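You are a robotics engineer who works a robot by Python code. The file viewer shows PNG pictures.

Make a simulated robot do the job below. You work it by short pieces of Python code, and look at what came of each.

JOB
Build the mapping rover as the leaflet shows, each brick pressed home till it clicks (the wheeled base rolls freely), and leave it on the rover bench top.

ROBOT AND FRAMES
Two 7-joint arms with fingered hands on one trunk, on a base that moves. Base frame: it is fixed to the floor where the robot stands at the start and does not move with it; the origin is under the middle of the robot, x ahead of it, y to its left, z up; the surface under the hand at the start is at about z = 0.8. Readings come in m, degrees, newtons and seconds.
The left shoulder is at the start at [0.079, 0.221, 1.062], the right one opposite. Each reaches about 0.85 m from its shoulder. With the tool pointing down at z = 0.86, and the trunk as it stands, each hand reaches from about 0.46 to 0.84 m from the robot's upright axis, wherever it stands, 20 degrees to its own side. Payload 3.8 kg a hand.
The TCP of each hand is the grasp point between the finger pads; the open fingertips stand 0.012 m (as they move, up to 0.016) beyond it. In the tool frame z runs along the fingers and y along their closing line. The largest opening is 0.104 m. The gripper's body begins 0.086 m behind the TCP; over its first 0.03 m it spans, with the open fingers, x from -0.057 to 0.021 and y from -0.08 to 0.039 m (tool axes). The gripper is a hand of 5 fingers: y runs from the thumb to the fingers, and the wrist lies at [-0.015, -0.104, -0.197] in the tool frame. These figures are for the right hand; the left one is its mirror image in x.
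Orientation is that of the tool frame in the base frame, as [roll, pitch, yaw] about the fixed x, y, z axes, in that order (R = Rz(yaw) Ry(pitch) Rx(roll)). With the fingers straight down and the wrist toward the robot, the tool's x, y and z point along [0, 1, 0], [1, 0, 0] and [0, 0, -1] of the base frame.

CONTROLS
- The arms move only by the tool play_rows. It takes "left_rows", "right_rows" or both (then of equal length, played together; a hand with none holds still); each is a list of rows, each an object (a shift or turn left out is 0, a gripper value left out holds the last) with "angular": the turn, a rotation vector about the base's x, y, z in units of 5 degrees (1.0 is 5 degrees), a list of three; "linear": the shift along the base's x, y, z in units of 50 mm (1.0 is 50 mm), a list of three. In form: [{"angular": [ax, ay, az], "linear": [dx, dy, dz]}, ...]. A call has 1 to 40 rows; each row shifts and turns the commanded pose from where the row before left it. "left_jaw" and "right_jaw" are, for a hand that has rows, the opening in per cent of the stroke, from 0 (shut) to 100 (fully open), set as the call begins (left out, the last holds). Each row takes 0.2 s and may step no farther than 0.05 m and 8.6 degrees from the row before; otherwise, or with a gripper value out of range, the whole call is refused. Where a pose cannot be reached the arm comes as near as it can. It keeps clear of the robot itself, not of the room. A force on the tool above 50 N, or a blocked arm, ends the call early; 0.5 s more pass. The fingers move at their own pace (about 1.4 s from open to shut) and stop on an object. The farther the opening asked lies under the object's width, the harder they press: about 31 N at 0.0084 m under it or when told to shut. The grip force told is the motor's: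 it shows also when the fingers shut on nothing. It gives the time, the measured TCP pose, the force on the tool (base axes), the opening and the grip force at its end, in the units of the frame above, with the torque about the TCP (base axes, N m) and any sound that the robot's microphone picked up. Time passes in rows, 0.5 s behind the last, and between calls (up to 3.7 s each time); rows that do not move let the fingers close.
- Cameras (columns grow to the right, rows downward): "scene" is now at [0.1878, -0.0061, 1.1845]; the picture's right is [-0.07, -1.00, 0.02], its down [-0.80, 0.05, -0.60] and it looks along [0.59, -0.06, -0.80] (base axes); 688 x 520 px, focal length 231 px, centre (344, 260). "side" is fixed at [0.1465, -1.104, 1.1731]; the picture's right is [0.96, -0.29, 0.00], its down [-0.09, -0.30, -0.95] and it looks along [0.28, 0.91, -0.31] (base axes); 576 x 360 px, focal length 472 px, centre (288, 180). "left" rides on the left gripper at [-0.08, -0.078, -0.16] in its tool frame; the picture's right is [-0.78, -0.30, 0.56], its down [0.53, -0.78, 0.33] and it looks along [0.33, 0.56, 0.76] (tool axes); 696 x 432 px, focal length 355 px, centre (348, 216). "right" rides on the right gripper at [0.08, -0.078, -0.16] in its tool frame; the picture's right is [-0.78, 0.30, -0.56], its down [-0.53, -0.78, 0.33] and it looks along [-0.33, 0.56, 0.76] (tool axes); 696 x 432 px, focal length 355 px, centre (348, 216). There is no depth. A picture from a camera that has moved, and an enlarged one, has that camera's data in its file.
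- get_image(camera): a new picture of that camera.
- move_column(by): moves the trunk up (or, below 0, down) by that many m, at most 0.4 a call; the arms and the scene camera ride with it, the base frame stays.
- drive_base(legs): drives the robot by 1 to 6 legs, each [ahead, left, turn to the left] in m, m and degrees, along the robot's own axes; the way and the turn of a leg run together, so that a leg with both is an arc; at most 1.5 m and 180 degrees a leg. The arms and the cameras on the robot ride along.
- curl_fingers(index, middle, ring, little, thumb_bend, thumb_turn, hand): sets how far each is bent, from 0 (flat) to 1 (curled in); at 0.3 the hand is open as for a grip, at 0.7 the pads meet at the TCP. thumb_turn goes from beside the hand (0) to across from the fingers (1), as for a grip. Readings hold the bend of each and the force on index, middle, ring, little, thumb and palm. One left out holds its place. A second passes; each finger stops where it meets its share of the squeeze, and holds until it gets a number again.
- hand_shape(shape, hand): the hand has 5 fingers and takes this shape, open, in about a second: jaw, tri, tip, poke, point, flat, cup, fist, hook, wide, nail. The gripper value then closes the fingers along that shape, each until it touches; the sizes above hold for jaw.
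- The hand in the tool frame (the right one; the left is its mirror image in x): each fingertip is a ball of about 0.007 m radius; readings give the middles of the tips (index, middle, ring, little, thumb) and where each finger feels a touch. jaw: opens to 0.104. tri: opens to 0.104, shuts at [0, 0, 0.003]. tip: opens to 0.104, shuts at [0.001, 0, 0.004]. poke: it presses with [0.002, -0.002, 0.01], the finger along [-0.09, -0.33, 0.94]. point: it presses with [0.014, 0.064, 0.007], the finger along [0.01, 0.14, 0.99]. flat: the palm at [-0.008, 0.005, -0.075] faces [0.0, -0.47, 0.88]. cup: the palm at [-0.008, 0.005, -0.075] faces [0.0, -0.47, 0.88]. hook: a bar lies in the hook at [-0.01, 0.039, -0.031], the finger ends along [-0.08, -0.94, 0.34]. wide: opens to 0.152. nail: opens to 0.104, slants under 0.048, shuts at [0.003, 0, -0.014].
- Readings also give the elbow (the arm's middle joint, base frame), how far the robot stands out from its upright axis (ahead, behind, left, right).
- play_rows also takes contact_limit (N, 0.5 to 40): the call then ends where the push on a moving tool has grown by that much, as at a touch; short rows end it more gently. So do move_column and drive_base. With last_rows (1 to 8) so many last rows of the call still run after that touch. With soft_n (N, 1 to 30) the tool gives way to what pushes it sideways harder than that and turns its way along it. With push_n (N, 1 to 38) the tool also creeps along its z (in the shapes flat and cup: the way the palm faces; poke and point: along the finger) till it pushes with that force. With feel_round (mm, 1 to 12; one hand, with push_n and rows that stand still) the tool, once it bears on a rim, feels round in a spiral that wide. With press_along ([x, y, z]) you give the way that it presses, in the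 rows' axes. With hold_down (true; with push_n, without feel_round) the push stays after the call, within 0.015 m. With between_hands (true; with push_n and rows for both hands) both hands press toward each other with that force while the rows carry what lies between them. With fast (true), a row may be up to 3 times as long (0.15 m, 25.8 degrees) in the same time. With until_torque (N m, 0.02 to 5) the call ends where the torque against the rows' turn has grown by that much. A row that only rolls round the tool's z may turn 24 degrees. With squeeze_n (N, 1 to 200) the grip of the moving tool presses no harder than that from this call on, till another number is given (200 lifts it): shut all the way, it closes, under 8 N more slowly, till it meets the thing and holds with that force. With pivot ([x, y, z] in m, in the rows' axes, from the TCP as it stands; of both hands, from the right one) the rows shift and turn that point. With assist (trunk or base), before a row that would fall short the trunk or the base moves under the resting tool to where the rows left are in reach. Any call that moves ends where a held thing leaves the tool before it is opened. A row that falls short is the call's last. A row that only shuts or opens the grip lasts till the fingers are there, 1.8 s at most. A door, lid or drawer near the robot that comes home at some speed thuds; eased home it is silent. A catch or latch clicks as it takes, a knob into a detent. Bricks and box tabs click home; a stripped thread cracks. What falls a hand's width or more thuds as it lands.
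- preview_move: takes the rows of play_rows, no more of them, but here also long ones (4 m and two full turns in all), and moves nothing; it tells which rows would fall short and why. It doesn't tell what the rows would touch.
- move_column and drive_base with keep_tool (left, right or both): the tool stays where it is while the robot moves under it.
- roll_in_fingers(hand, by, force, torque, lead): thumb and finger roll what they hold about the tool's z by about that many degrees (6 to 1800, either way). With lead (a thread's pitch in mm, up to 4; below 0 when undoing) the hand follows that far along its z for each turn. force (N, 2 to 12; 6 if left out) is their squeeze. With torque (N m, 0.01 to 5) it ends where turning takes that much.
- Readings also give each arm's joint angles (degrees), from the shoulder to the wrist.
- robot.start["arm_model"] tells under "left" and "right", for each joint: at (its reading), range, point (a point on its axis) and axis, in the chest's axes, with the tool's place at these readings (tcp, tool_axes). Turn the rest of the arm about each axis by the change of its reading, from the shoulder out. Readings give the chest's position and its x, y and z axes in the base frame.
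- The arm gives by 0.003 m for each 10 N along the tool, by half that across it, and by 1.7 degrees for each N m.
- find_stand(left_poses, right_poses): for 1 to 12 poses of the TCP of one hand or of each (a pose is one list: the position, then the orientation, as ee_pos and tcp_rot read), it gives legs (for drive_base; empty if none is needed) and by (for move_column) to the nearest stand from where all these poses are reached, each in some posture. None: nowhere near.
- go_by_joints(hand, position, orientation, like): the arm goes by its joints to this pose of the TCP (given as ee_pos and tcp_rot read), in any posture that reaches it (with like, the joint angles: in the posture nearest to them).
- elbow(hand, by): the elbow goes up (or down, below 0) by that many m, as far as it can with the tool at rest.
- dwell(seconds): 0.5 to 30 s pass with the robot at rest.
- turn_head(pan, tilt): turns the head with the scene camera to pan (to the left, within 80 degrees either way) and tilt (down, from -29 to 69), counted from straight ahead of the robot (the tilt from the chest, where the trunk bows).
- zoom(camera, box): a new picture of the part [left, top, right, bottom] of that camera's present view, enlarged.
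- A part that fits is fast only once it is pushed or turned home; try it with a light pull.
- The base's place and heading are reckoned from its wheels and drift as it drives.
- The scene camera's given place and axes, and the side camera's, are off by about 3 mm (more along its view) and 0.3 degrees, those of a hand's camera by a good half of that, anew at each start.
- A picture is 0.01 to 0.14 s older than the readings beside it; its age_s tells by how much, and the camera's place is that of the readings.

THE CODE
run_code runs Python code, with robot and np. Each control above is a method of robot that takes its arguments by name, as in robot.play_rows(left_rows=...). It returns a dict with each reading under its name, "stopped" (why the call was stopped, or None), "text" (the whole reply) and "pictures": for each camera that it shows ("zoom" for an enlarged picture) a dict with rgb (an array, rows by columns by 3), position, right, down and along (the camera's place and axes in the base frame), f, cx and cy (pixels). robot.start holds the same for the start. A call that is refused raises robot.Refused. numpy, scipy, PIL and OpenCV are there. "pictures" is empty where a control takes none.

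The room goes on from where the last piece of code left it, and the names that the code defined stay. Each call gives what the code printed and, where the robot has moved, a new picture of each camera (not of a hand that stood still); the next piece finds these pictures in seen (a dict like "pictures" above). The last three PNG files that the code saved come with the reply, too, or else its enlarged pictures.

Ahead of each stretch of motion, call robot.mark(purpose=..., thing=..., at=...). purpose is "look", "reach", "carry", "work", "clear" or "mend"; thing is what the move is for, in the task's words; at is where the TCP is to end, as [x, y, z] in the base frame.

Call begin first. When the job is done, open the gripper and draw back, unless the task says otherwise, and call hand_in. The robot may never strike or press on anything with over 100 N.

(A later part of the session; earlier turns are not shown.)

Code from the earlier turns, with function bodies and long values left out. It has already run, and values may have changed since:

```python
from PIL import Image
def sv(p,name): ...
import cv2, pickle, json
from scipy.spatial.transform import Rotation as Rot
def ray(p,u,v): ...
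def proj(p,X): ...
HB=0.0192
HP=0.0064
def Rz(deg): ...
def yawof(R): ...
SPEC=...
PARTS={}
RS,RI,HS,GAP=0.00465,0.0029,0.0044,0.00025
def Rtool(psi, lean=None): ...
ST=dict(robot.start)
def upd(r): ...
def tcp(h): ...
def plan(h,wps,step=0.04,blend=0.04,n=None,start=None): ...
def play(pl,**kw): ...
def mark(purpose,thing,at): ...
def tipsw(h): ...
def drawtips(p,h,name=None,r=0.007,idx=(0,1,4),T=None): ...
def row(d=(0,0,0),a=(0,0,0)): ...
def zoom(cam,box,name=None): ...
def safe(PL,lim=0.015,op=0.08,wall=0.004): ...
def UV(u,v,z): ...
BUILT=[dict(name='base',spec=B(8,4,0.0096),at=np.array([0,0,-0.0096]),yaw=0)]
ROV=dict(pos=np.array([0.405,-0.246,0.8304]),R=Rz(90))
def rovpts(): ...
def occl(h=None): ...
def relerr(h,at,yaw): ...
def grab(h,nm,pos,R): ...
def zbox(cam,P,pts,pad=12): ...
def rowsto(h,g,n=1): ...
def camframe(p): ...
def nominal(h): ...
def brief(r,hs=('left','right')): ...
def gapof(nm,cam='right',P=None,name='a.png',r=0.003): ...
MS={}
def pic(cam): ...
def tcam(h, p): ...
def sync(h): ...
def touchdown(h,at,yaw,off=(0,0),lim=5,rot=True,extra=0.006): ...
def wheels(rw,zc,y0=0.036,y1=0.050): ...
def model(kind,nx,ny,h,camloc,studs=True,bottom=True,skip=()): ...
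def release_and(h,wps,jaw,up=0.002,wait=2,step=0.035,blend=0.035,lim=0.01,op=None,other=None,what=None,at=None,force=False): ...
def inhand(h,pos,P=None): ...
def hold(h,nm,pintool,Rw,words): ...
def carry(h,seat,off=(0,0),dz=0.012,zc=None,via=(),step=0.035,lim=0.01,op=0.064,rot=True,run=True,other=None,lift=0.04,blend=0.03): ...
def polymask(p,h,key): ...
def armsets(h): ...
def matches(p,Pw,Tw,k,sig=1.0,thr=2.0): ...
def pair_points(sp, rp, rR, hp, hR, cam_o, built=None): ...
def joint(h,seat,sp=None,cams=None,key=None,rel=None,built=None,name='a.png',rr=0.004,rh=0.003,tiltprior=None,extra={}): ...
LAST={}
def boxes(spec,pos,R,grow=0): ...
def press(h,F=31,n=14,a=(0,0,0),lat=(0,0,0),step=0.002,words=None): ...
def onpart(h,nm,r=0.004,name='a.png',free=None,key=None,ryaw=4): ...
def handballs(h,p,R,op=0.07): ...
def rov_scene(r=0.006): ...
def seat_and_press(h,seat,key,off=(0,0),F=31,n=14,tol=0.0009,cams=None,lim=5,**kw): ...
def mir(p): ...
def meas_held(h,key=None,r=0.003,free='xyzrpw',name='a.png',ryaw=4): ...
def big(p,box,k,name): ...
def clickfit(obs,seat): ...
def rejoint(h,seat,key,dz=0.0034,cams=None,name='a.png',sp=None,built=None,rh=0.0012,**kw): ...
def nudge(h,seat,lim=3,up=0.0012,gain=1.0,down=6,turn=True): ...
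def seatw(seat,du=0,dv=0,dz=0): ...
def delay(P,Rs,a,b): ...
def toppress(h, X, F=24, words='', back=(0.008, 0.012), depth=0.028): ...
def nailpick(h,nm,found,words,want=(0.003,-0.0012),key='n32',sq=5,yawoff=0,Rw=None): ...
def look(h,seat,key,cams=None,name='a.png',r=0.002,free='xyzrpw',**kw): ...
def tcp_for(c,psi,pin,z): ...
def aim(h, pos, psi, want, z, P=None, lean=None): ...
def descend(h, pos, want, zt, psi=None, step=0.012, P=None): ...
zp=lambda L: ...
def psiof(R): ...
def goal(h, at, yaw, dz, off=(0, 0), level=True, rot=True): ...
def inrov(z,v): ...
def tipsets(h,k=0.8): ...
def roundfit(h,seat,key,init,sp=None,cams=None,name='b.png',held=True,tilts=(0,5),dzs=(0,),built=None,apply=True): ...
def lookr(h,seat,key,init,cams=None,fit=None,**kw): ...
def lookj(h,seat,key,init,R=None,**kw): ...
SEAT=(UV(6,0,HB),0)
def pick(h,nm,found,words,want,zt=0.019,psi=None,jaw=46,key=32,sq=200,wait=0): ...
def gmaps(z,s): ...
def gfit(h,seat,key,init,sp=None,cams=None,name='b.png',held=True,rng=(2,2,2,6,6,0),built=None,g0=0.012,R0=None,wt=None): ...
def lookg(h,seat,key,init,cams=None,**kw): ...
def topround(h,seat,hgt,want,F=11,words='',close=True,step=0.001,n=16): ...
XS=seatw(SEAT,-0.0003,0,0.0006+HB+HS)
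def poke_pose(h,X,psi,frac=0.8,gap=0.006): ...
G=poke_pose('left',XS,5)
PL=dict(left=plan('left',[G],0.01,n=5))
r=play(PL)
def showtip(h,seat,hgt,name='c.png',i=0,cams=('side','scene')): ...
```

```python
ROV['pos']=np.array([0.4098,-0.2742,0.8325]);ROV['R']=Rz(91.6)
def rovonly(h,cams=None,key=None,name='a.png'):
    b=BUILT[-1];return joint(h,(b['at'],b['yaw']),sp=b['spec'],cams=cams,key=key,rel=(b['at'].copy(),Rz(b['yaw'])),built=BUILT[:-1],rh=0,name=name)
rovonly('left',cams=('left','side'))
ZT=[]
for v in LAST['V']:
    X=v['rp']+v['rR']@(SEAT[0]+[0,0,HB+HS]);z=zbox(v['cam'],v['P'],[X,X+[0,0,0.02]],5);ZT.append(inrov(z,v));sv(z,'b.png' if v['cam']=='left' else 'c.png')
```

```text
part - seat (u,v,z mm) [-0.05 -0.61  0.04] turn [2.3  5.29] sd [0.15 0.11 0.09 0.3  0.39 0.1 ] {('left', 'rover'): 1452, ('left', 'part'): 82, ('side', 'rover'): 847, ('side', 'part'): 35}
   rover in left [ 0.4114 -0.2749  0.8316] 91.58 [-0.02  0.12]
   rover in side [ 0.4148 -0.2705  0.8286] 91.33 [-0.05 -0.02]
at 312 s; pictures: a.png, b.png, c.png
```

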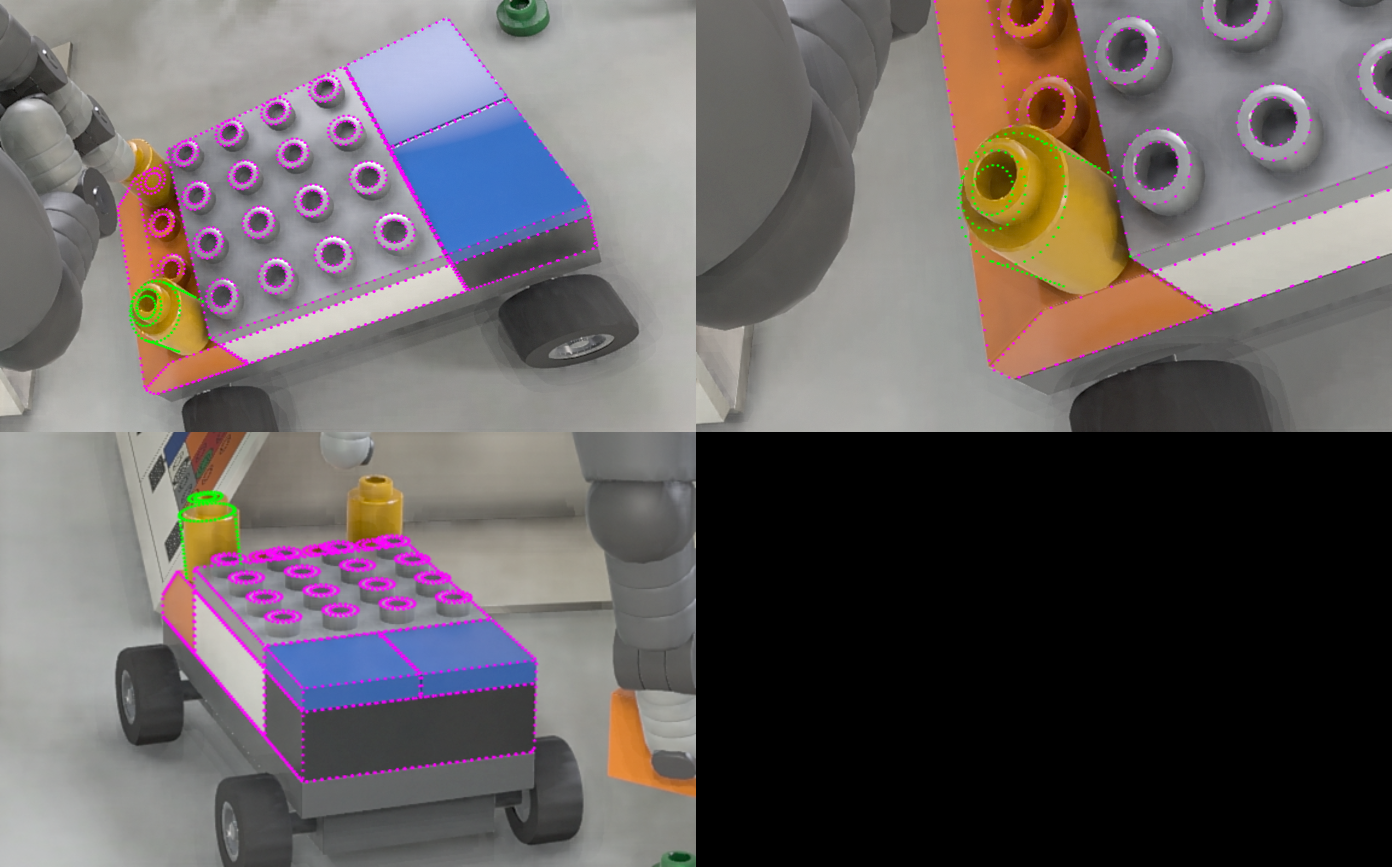

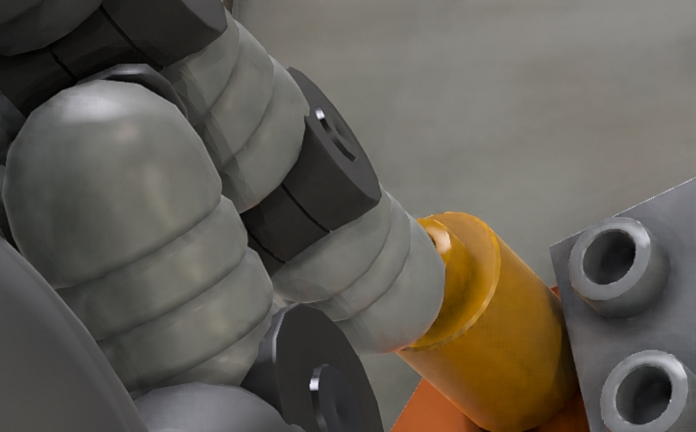

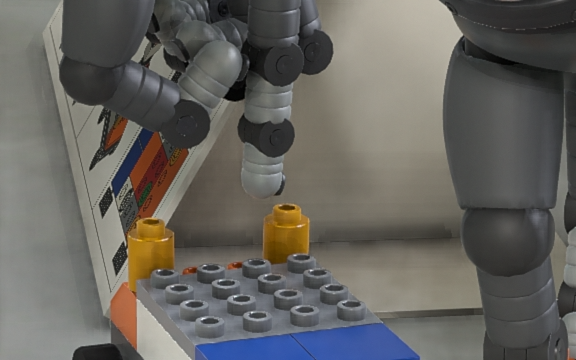

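```python
def tri2(obs):
    A=np.zeros((3,3));b=np.zeros(3)
    for z,uv in obs:
        o,d=ray(z,*uv);d=d/np.linalg.norm(d);M=np.eye(3)-np.outer(d,d);A+=M;b+=M@o
    X=np.linalg.solve(A,b);print('res',[(proj(z,X)-uv).round(1) for z,uv in obs]);return X
top=SEAT[0]+[-0.0006,0,0.0006+HB+HS];Xb=tri2([(ZT[0],(376,284)),(ZT[1],(261.5,178))]);e=Xb-top;print(e*1000)
ROV['R']=Rz(yawof(ROV['R']));dd=-ROV['R']@np.r_[e[:2],e[2]-0.0095]
mark('mend','amber round brick',tcp('left')[0]+dd)
r=upd(robot.play_rows(left_rows=[row([dd[0]*0.6,dd[1]*0.6,0]),row([dd[0]*0.4,dd[1]*0.4,dd[2]*0.3]),row([0,0,dd[2]*0.7])]));brief(r,['left']);print(r['left_fingertips'][0])
def tipviews(h,seat,hgt,cams=None):
    rovonly(h,cams=cams or(h,'side'),name=None);ZT=[]
    for v in LAST['V']:
        X=v['rp']+v['rR']@(seat[0]+[0,0,hgt]);z=zbox(v['cam'],v['P'],[X,X+[0,0,0.02]],5);q=inrov(z,v);ZT.append(q)
        drawtips(q,h,'b.png' if v['cam']==h else 'c.png',T=[seat[0]+[0,0,hgt+0.0095]],idx=(0,))
    return ZT
ZT=tipviews('left',(top,0),0)
```

```text
res [array([-1.8, -4.8]), array([-1.1,  0.8])]
[-1.9293  9.9404 11.7058]
t 313.1 stopped: None
  left [0.4327, -0.2315, 0.8871] [164.5, 4.3, 94.3] F [-0.2, 0.9, -0.6] T [-0.02, -0.01, 0.0] open 0.0 grip 0.0 [0.0, 0.1, 0.1, 0.0, 0.1, 0.1] q [68.8, 7.8, -91.1, 98.0, 10.8, -90.8, 97.2] touch None
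[-0.0028, 0.0008, 0.0024]
part - seat (u,v,z mm) [-1.89  0.92  1.04] turn [-1.87 -1.96] sd [0.14 0.08 0.08 0.25 0.35 0.1 ] {('left', 'rover'): 1431, ('left', 'part'): 57, ('side', 'rover'): 814, ('side', 'part'): 45}
   rover in left [ 0.4101 -0.2736  0.8327] 91.55 [ 0.02 -0.03]
   rover in side [ 0.4148 -0.2704  0.8286] 91.35 [-0.02  0.01]
at 313 s; pictures: scene, left, side, b.png, c.png
```

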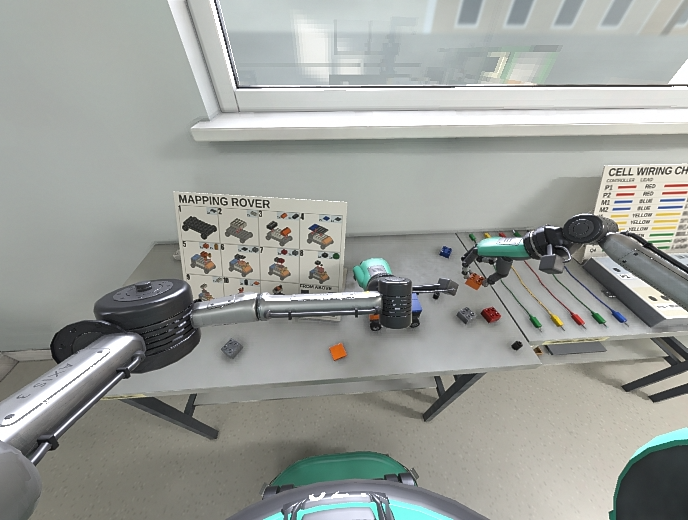

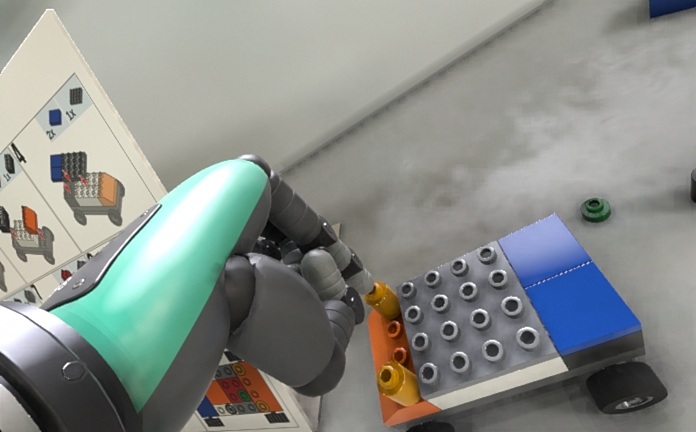

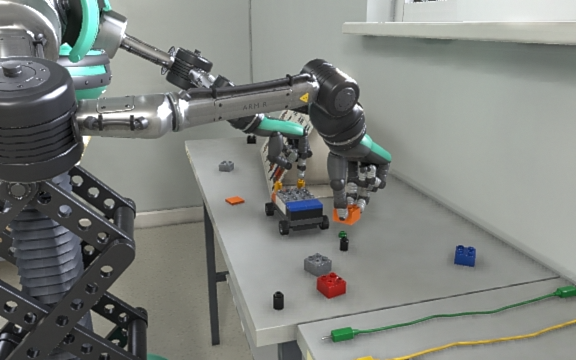

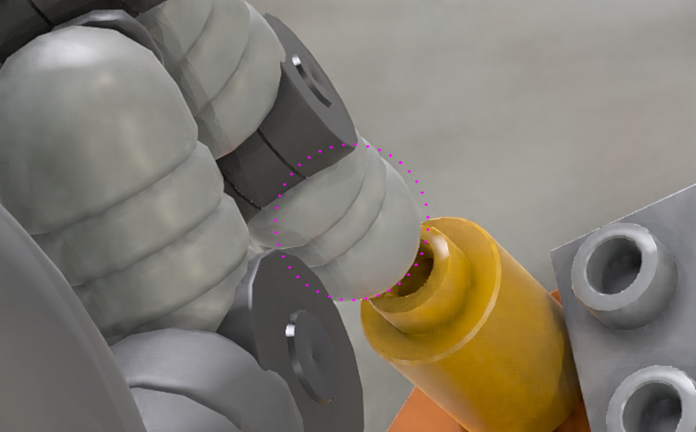

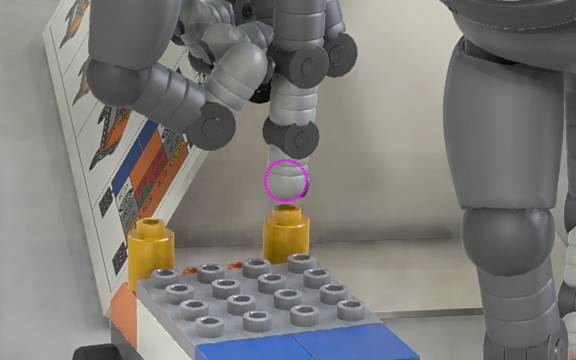

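```python
mark('work','amber round brick',tcp('left')[0]-[0,0,0.004])
r=upd(robot.play_rows(left_rows=[row([-0.00003,0,-0.0015])]*14,contact_limit=16));brief(r,['left']);print(r['left_fingertips'][0])
d,R=lookg('left',SEAT,None,(0,0,0.0002),sp=SPEC['r1'],cams=('left','side'))
```

```text
t 315.9 stopped: stopped in row 12 (left hand): the force on the tool changed by as much as was asked; the commanded pose now lies on the row's line, as far along as the tool got
  left [0.4335, -0.2326, 0.8833] [164.1, 4.4, 94.2] F [2.1, 0.3, 2.3] T [0.01, 0.02, 0.01] open 0.0 grip 0.0 [5.4, 0.0, 0.0, 0.0, 0.1, 0.0] q [68.0, 7.5, -91.2, 97.3, 9.7, -90.4, 97.2] touch [[-0.002, 0.0003, 0.0083], None, None, None, None]
  + heard : click
[-0.0035, -0.0014, 0.0032]
part - seat (u,v,z mm) [ 0.77 -0.87 -0.3 ] turn [-0.44  0.33] sd [0.12 0.16 0.1  0.45 0.37 0.1 ] {('left', 'rover'): 1559, ('left', 'part'): 87, ('side', 'rover'): 862, ('side', 'part'): 40}
   rover in left [ 0.4093 -0.2753  0.8329] 91.59 [ 0.1  -0.02]
   rover in side [ 0.4147 -0.2723  0.8287] 91.34 [ 0.   -0.01]
score 112.6 u,v,z [ 0.78 -0.89 -0.14] lean u,v, turn [-0.9  0.8 -0. ]
score 112.6 u,v,z [ 0.79 -0.91 -0.14] lean u,v, turn [-0.9  0.8  0. ]
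score 112.6 u,v,z [ 0.79 -0.91 -0.16] lean u,v, turn [-0.8  0.8  0. ]
{'left': (75, 0.78), 'side': (120, 0.75)}
at 316 s; pictures: scene, left, side, a.png, b.png
```

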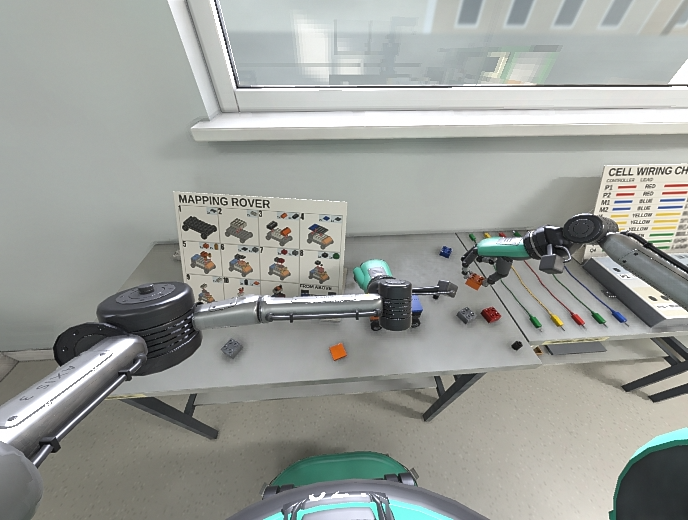

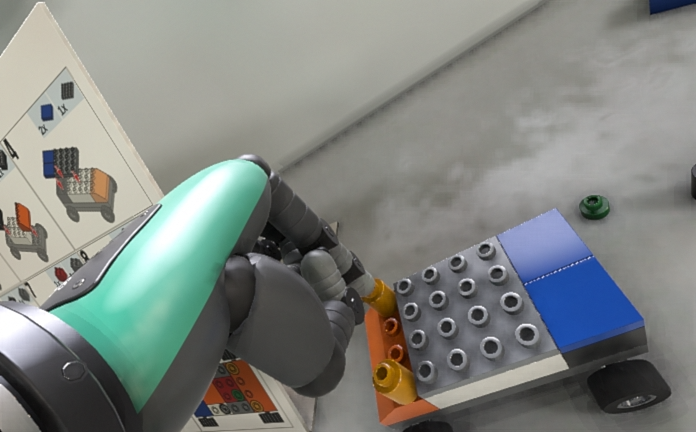

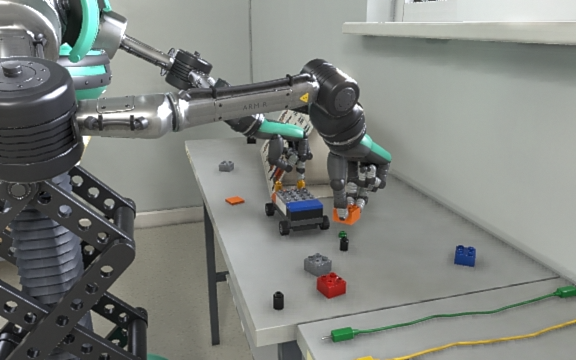

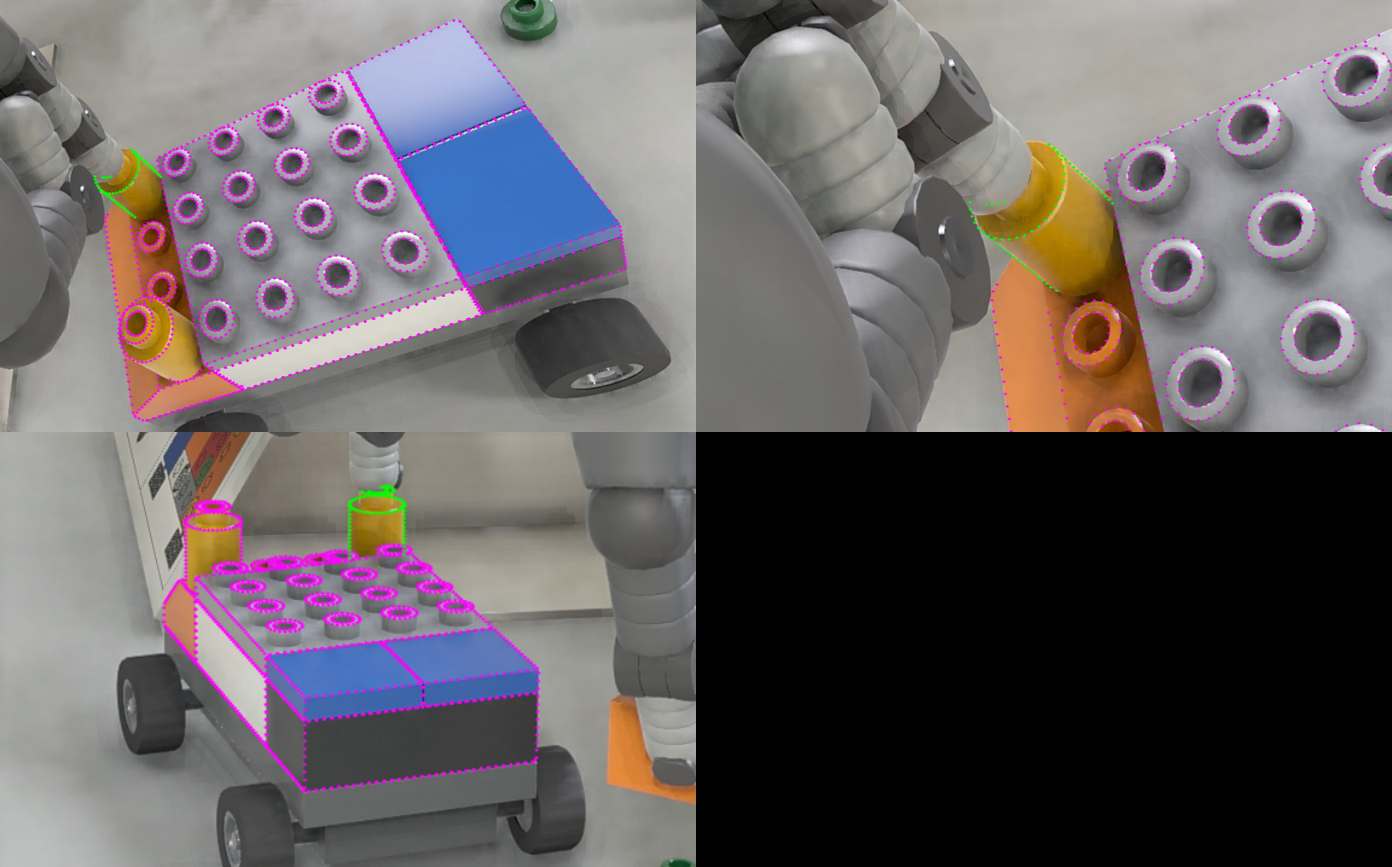

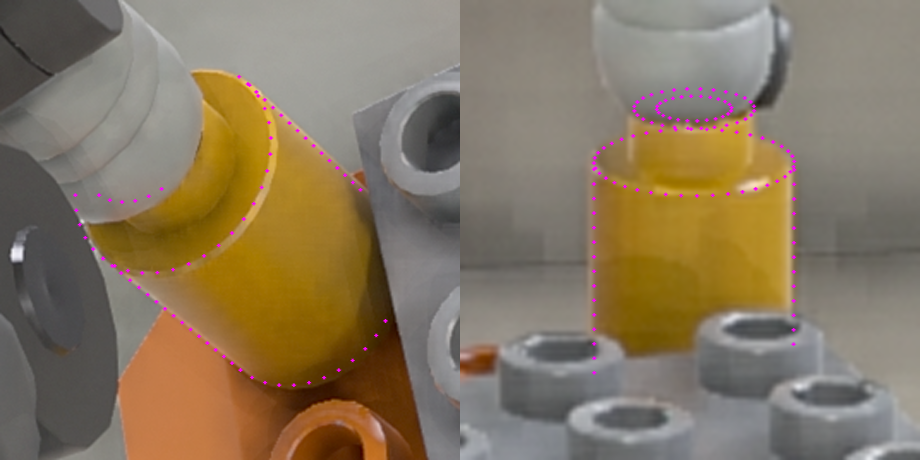

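```python
BUILT.append(dict(name='amber1',spec=SPEC['r1'],at=SEAT[0],yaw=0));ROV['R']=Rz(yawof(ROV['R']));ROV['pos'][2]=0.8318
SEAT=(UV(4.5,1.5,HB+HP),180);sync('right');t,Rt=tcp('left');tr_,_=tcp('right');g1=PARTS['grey1']['pos']
g=goal('right',*SEAT,0.0085,(-0.001,0));print(psiof(g[1]))
wl=[(t+[0.001,0,0.03],None),([0.372,-0.14,0.925],Rtool(-5)),([0.365,0.05,0.90],Rtool(-25)),(np.r_[g1[:2],0.852],Rtool(-32))]
wr=[(np.r_[g[0][:2]+[0,-0.03],0.918],g[1]),(np.r_[g[0][:2],0.905],g[1]),g]
Pl=plan('left',wl,0.035,0.025,18);Pr=plan('right',wr,0.03,0.012,14);PL=dict(left=delay(*Pl,0,4),right=delay(*Pr,8,0))
if safe(PL,lim=0.01,op=0.032):
    mark('carry','orange 2x2 brick',g[0]);r=play(PL);brief(r);d,tr=look('right',SEAT,32)
```

```text
1.2774953061094516
left rows 22 leaf (0.033, 7, 0) wall (0.283, 5) sill 0.278 ikerr 0.0002 q [ 62.  87. -86. 131.  52. -35.  27.]
right rows 22 leaf (0.087, 5, 22) wall (0.266, 9) sill 0.251 ikerr 0.0002 q [ 25.  42. -37. 126.  20. -85.  48.]
hand gap 0.111
['every row is in reach']
SAFE
t 320.7 stopped: None
  left [0.3377, 0.1173, 0.8501] [-179.8, -0.3, 58.3] F [0.1, 0.4, 0.3] T [0.0, -0.04, 0.07] open 0.0 grip 0.1 [0.1, 0.0, 0.0, 0.0, 0.0, 0.0] q [60.9, 86.5, -85.3, 130.9, 50.3, -35.3, 28.1] touch None
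  right [0.407, -0.2649, 0.8833] [179.8, -0.4, 91.3] F [0.2, -0.1, -0.9] T [0.03, 0.0, 0.0] open 0.0221 grip 31.2 [13.6, 16.3, 0.0, 0.0, 30.0, 0.1] q [25.0, 41.4, -36.3, 125.9, 20.3, -84.6, 47.6] touch [[0.0084, 0.0161, 0.004], [-0.009, 0.0161, 0.0037], None, None, [-0.0012, -0.0164, 0.0038]]
alone: inl 0.42 [0.27 0.31]
part - seat (u,v,z mm) [-1.55  3.07  7.12] turn [0.2  0.41 0.91] sd [0.05 0.05 0.04 0.14 0.12 0.1 ] {('right', 'rover'): 1346, ('right', 'part'): 228, ('scene', 'rover'): 820, ('scene', 'part'): 75, ('side', 'rover'): 748, ('side', 'part'): 100}
   rover in right [ 0.412  -0.2753  0.8314] 91.48 [0.16 0.04]
   rover in scene [ 0.4131 -0.2787  0.8289] 91.59 [0.04 0.02]
   rover in side [ 0.4147 -0.2722  0.8287] 91.33 [ 0.03 -0.01]
   in tool [ 2.9  0.4 18.8]
at 321 s; pictures: scene, right, left, side, a.png
```

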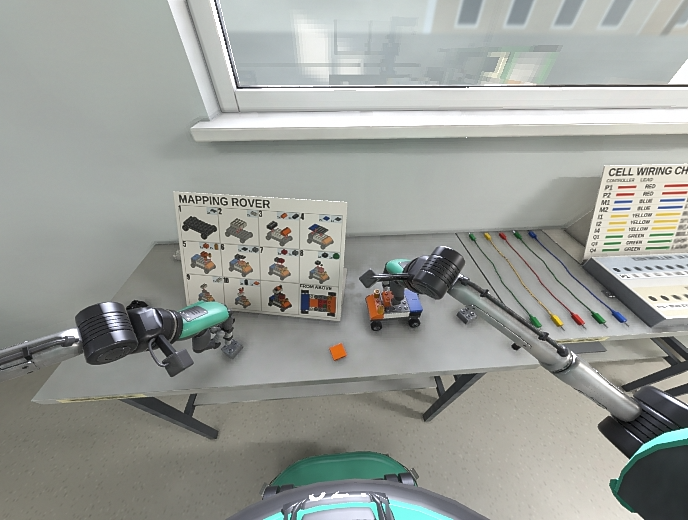

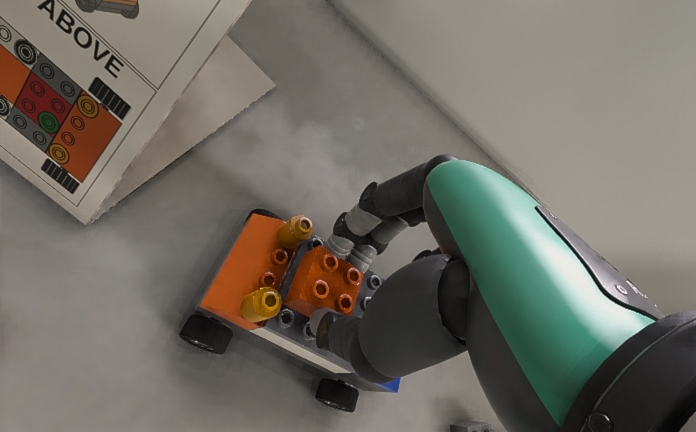

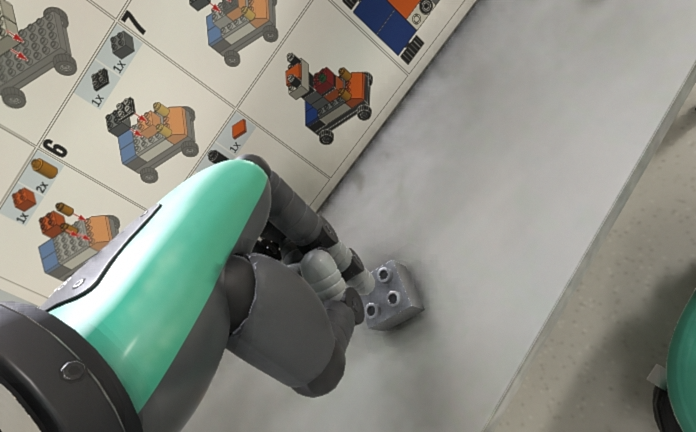

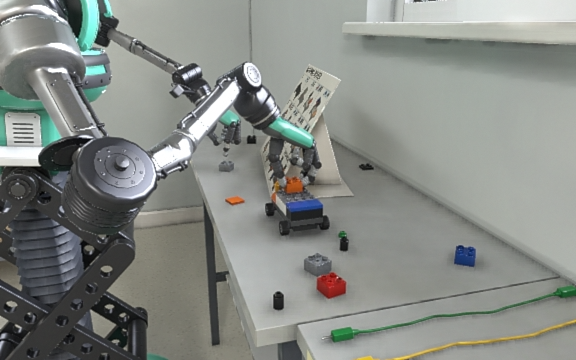

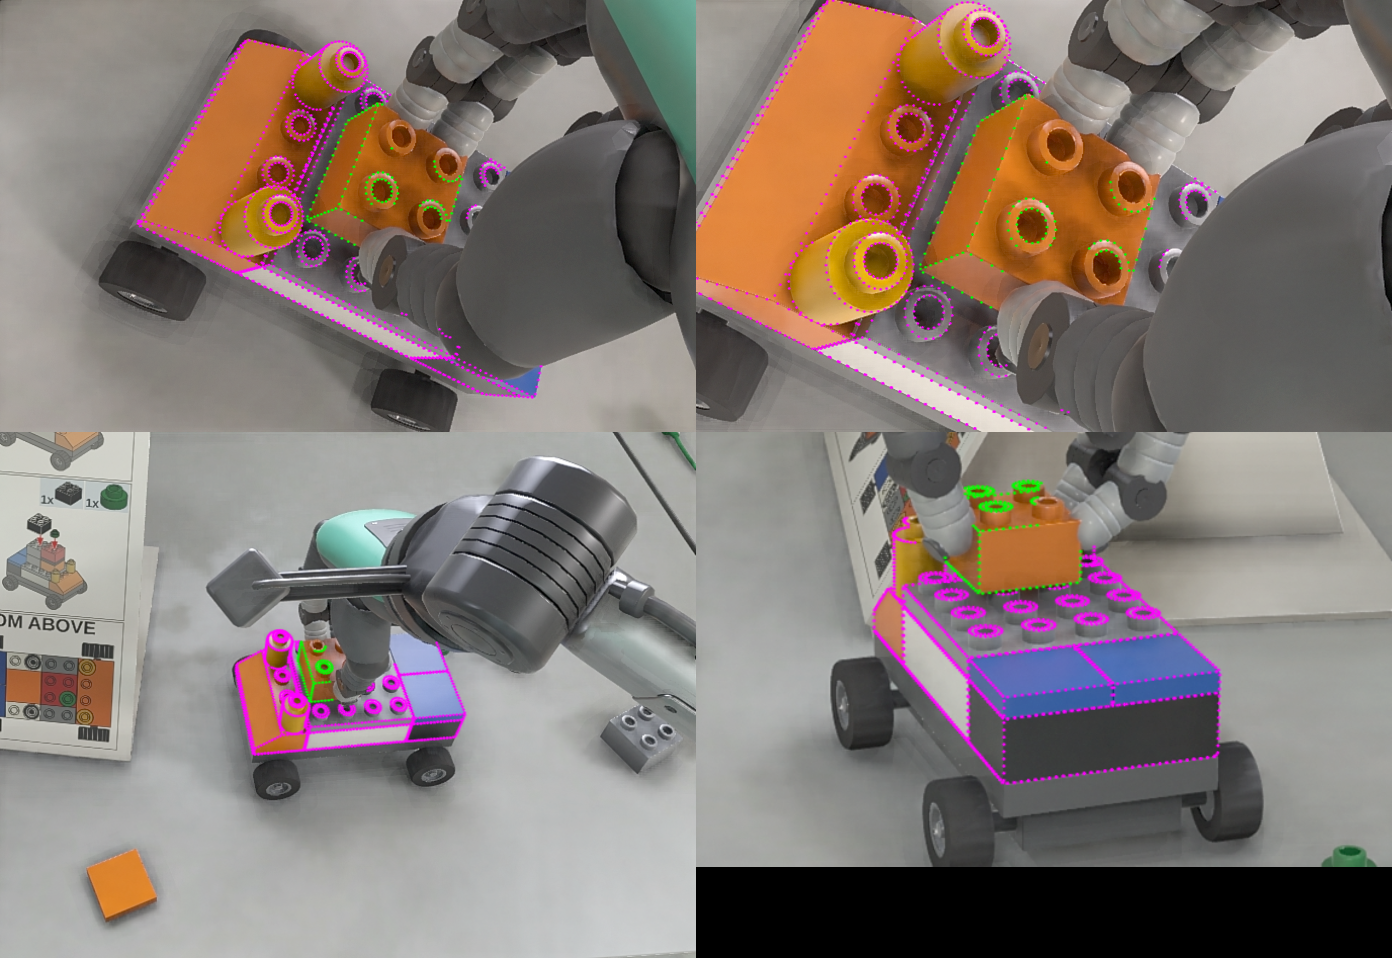

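```python
r=seat_and_press('right',SEAT,32,F=26,lim=4)
```

```text
t 322.7 stopped: stopped in row 7 (right hand): the force on the tool changed by as much as was asked; the commanded pose now lies on the row's line, as far along as the tool got
  right [0.4099, -0.2615, 0.8811] [179.2, -1.2, 90.3] F [1.0, 0.2, 1.2] T [-0.02, -0.01, -0.02] open 0.0221 grip 30.7 [13.8, 16.6, 0.1, 0.0, 30.2, 0.0] q [24.6, 40.9, -36.4, 125.5, 19.1, -84.0, 48.7] touch [[0.0085, 0.0156, 0.0042], [-0.0079, 0.0159, 0.0034], None, None, [-0.0012, -0.0161, 0.0032]]
part - seat (u,v,z mm) [0.75 0.43 4.33] turn [-0.41  0.58  0.08] sd [0.05 0.06 0.04 0.14 0.12 0.11] {('right', 'rover'): 1231, ('right', 'part'): 214, ('scene', 'rover'): 790, ('scene', 'part'): 80, ('side', 'rover'): 722, ('side', 'part'): 105}
   rover in right [ 0.4115 -0.2743  0.8322] 91.48 [ 0.08 -0.04]
   rover in scene [ 0.413  -0.2789  0.8291] 91.59 [ 0.07 -0.  ]
   rover in side [ 0.4148 -0.2723  0.8287] 91.36 [ 0.06 -0.05]
   in tool [ 2.6  0.5 18.6]
not pressed
at 323 s; pictures: scene, side, a.png
```

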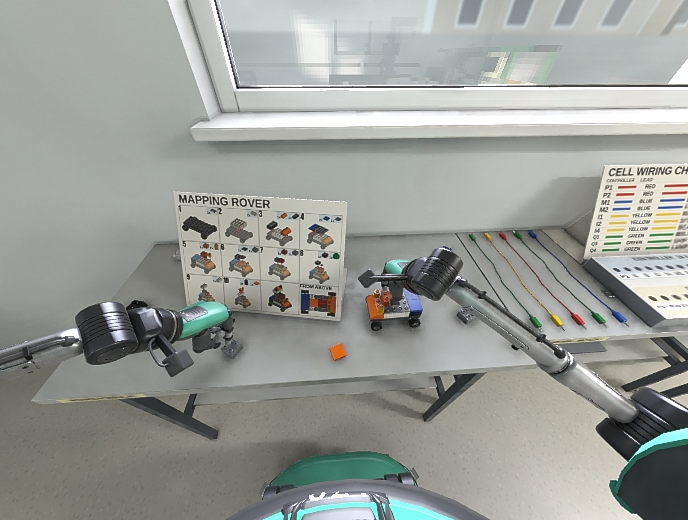

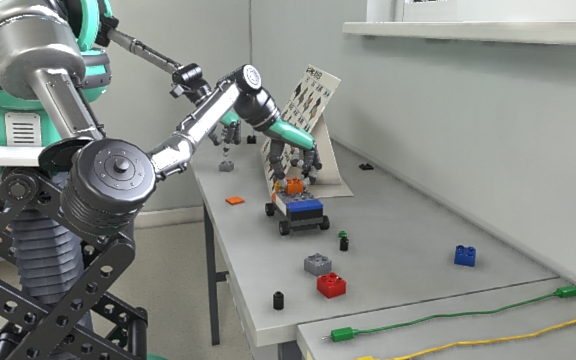

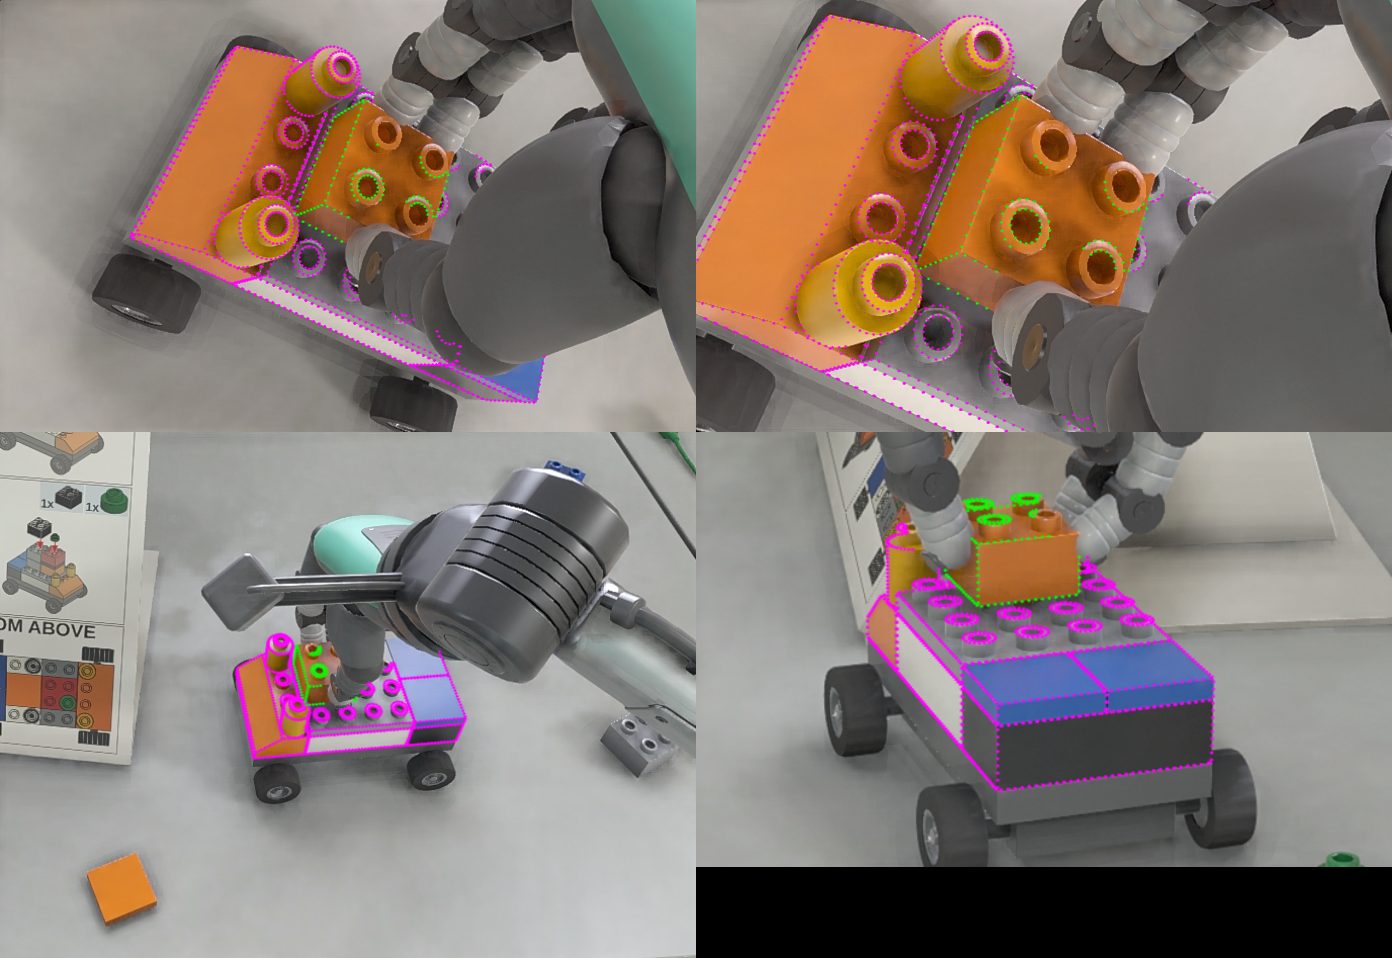

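```python
def settle(h,seat,key,F=26,cams=None,tries=1,gain=0.9,lim=3.5):
    ROV['R']=Rz(yawof(ROV['R']))
    nudge(h,seat,lim=lim,gain=gain,down=7,turn=abs(LAST['tr'][2])>0.7);d,tr=rejoint(h,seat,key,dz=0.0036,cams=cams,rh=0.001)
    if np.hypot(d[0],d[1])<0.0007 and d[2]<0.0039 and abs(tr[2])<1.2:
        r=press(h,F,14);rejoint(h,seat,key,dz=0.0002,cams=cams,name='b.png',rh=0.0005);return r
    print('not pressed')
r=settle('right',SEAT,32)
```

```text
t 325.0 stopped: stopped in row 9 (right hand): the force on the tool changed by as much as was asked; the commanded pose now lies on the row's line, as far along as the tool got
  right [0.4109, -0.2635, 0.879] [179.2, -1.2, 90.3] F [0.6, -0.1, 1.8] T [0.01, 0.0, 0.03] open 0.0221 grip 31.0 [14.1, 16.1, 0.0, 0.0, 30.2, 0.1] q [24.4, 40.9, -36.2, 125.3, 19.1, -83.7, 48.6] touch [[0.009, 0.0162, 0.0048], [-0.0085, 0.0165, 0.0039], None, None, [0.0004, -0.0156, 0.0026]]
part - seat (u,v,z mm) [-0.18 -0.07  3.28] turn [-0.4  -0.46 -0.13] sd [0.05 0.06 0.04 0.14 0.12 0.11] {('right', 'rover'): 1269, ('right', 'part'): 224, ('scene', 'rover'): 800, ('scene', 'part'): 76, ('side', 'rover'): 693, ('side', 'part'): 96}
   rover in right [ 0.4114 -0.2762  0.8324] 91.45 [ 0.03 -0.05]
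   rover in scene [ 0.4131 -0.2781  0.8287] 91.65 [0.1 0. ]
   rover in side [ 0.4145 -0.2719  0.8288] 91.37 [ 0.01 -0.02]
   in tool [ 3.3  0.4 18.7]
t 327.8 stopped: stopped in row 11 (right hand): the force on the tool changed by as much as was asked; the commanded pose now lies on the row's line, as far along as the tool got
  right [0.4118, -0.2623, 0.8758] [178.8, -1.4, 90.4] F [0.7, -1.3, 4.3] T [0.01, 0.04, 0.03] open 0.0228 grip 31.2 [14.5, 15.5, 0.0, 0.1, 30.3, 0.1] q [23.8, 40.8, -36.2, 124.9, 18.5, -82.5, 48.5] touch [[0.0089, 0.0146, 0.0042], [-0.0082, 0.0146, 0.0031], None, None, [-0.0004, -0.0164, 0.0027]]
  + heard : click
part - seat (u,v,z mm) [-0.32 -0.11  0.1 ] turn [-0.38  0.7  -0.59] sd [0.05 0.06 0.04 0.14 0.12 0.1 ] {('right', 'rover'): 1244, ('right', 'part'): 198, ('scene', 'rover'): 775, ('scene', 'part'): 71, ('side', 'rover'): 685, ('side', 'part'): 90}
   rover in right [ 0.4125 -0.2734  0.8329] 91.02 [0.12 0.01]
   rover in scene [ 0.4137 -0.2778  0.8291] 91.13 [0.08 0.03]
   rover in side [ 0.4153 -0.2712  0.8287] 90.92 [ 0.03 -0.03]
   in tool [ 3.   0.  18.1]
at 328 s; pictures: scene, right, side, a.png, b.png
```

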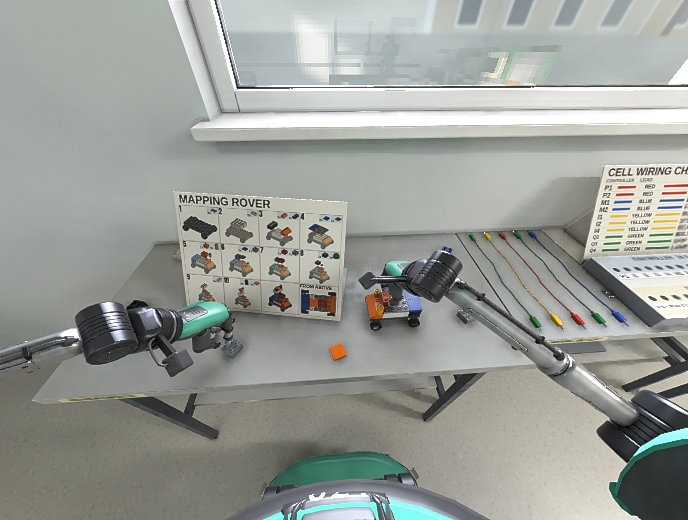

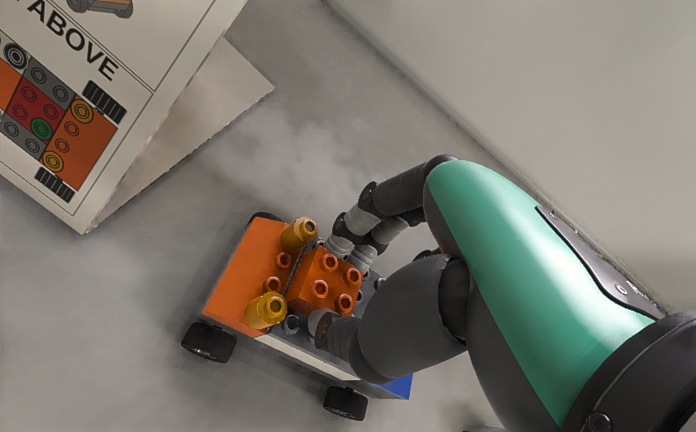

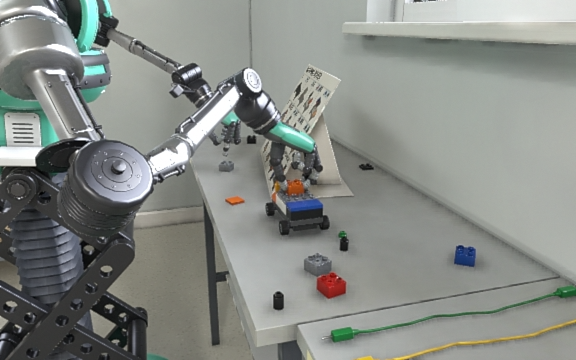

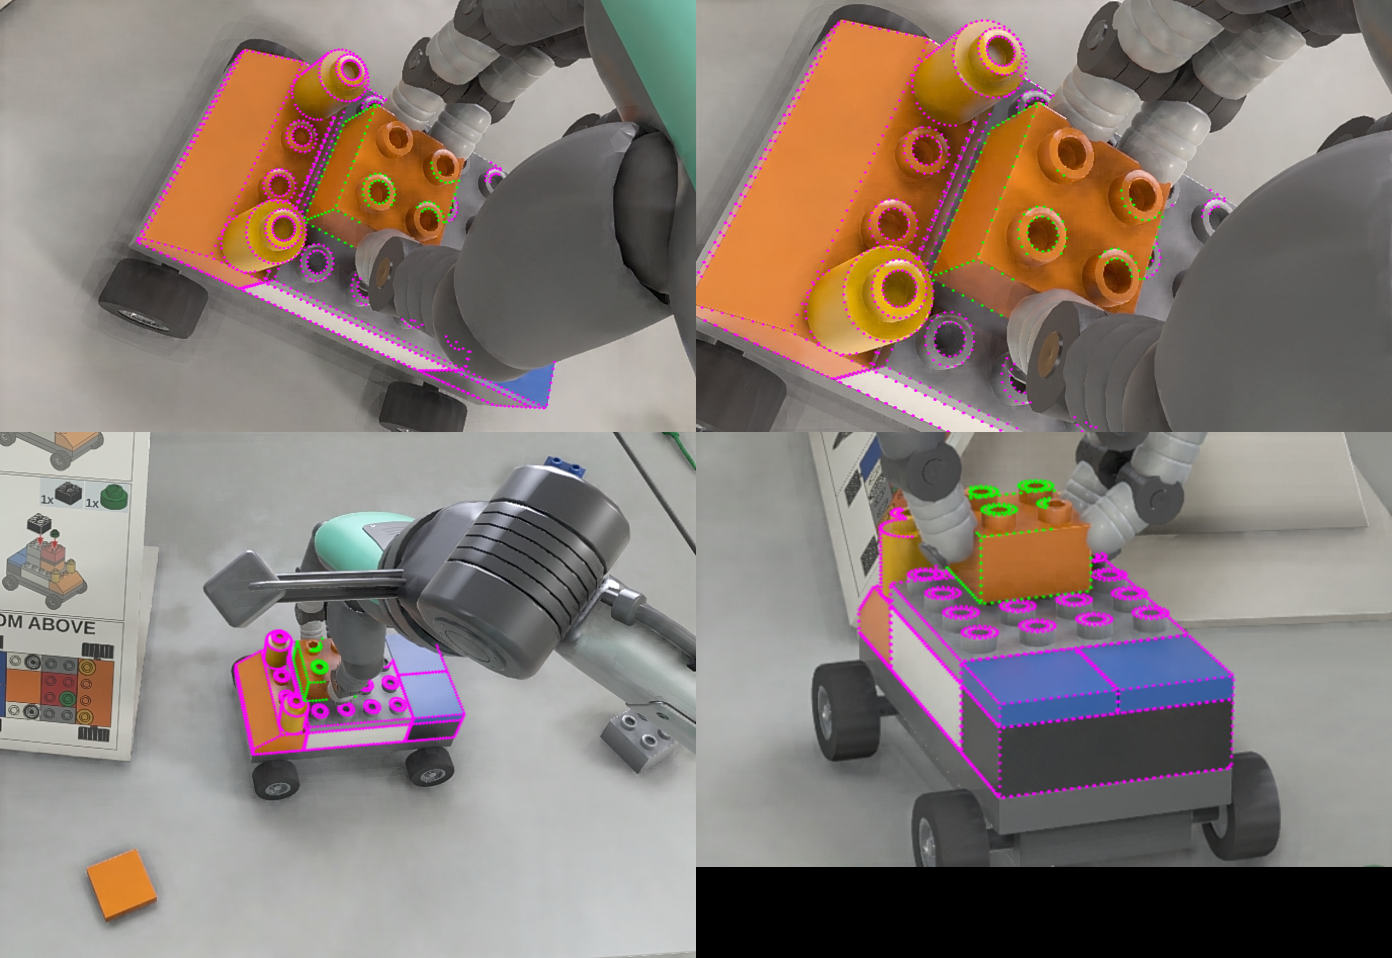

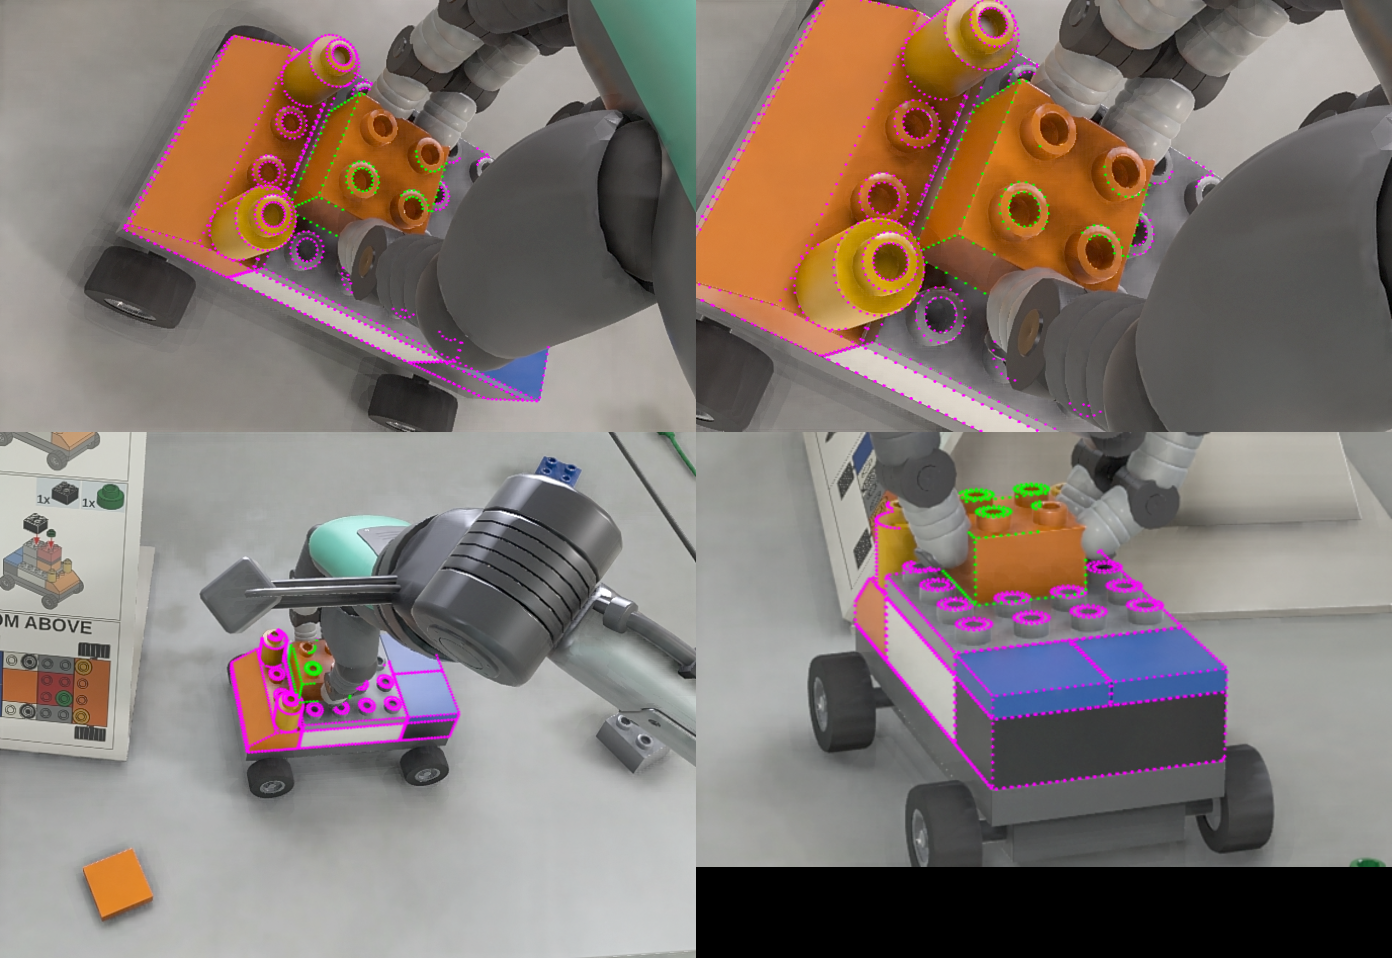

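```python
BUILT.append(dict(name='orange',spec=SPEC['b22'],at=SEAT[0],yaw=0));t,Rt=tcp('right')
WAIT=([0.45,-0.47,0.915],Rtool(45))
r=release_and('right',[(t+[0,-0.002,0.035],None),WAIT],42,up=0.0012,wait=2,what=('clear','orange 2x2 brick'))
mark('reach','grey 2x2 brick',PARTS['grey1']['pos']+[0,0,0.019])
r=upd(robot.hand_shape(shape='tri',hand='left'));brief(r,['left'])
o=onpart('left','grey1',r=0.004,name='a.png')
```

```text
right rows 11 leaf (0.086, 5, 0) wall (0.245, 9) sill 0.228 ikerr 0.0002 q [ 24.  64. -15.  97.  87. -67. -35.]
hand gap 0.242
['every row is in reach']
SAFE
t 331.1 stopped: None
  right [0.4487, -0.4704, 0.9137] [-179.6, 0.3, 134.8] F [0.4, -0.4, -0.4] T [0.03, 0.04, 0.0] open 0.0439 grip 0.0 [0.0, 0.0, 0.1, 0.1, 0.0, 0.1] q [23.5, 64.3, -14.7, 97.2, 86.2, -66.9, -34.8] touch None
t 332.0 stopped: None
  left [0.3377, 0.1173, 0.8501] [-179.9, -0.3, 58.3] F [0.6, -0.4, -1.0] T [0.01, 0.03, -0.01] open 0.0969 grip 0.1 [0.1, 0.0, 0.0, 0.1, 0.1, 0.1] q [60.9, 86.4, -85.3, 130.9, 50.3, -35.3, 28.1] touch None
left grey1 [0.3391 0.1191 0.7991] yaw -32.0 in tool [ 2.9 -0.2 49.9] inl 0.69
at 332 s; pictures: scene, right, left, side, a.png
```

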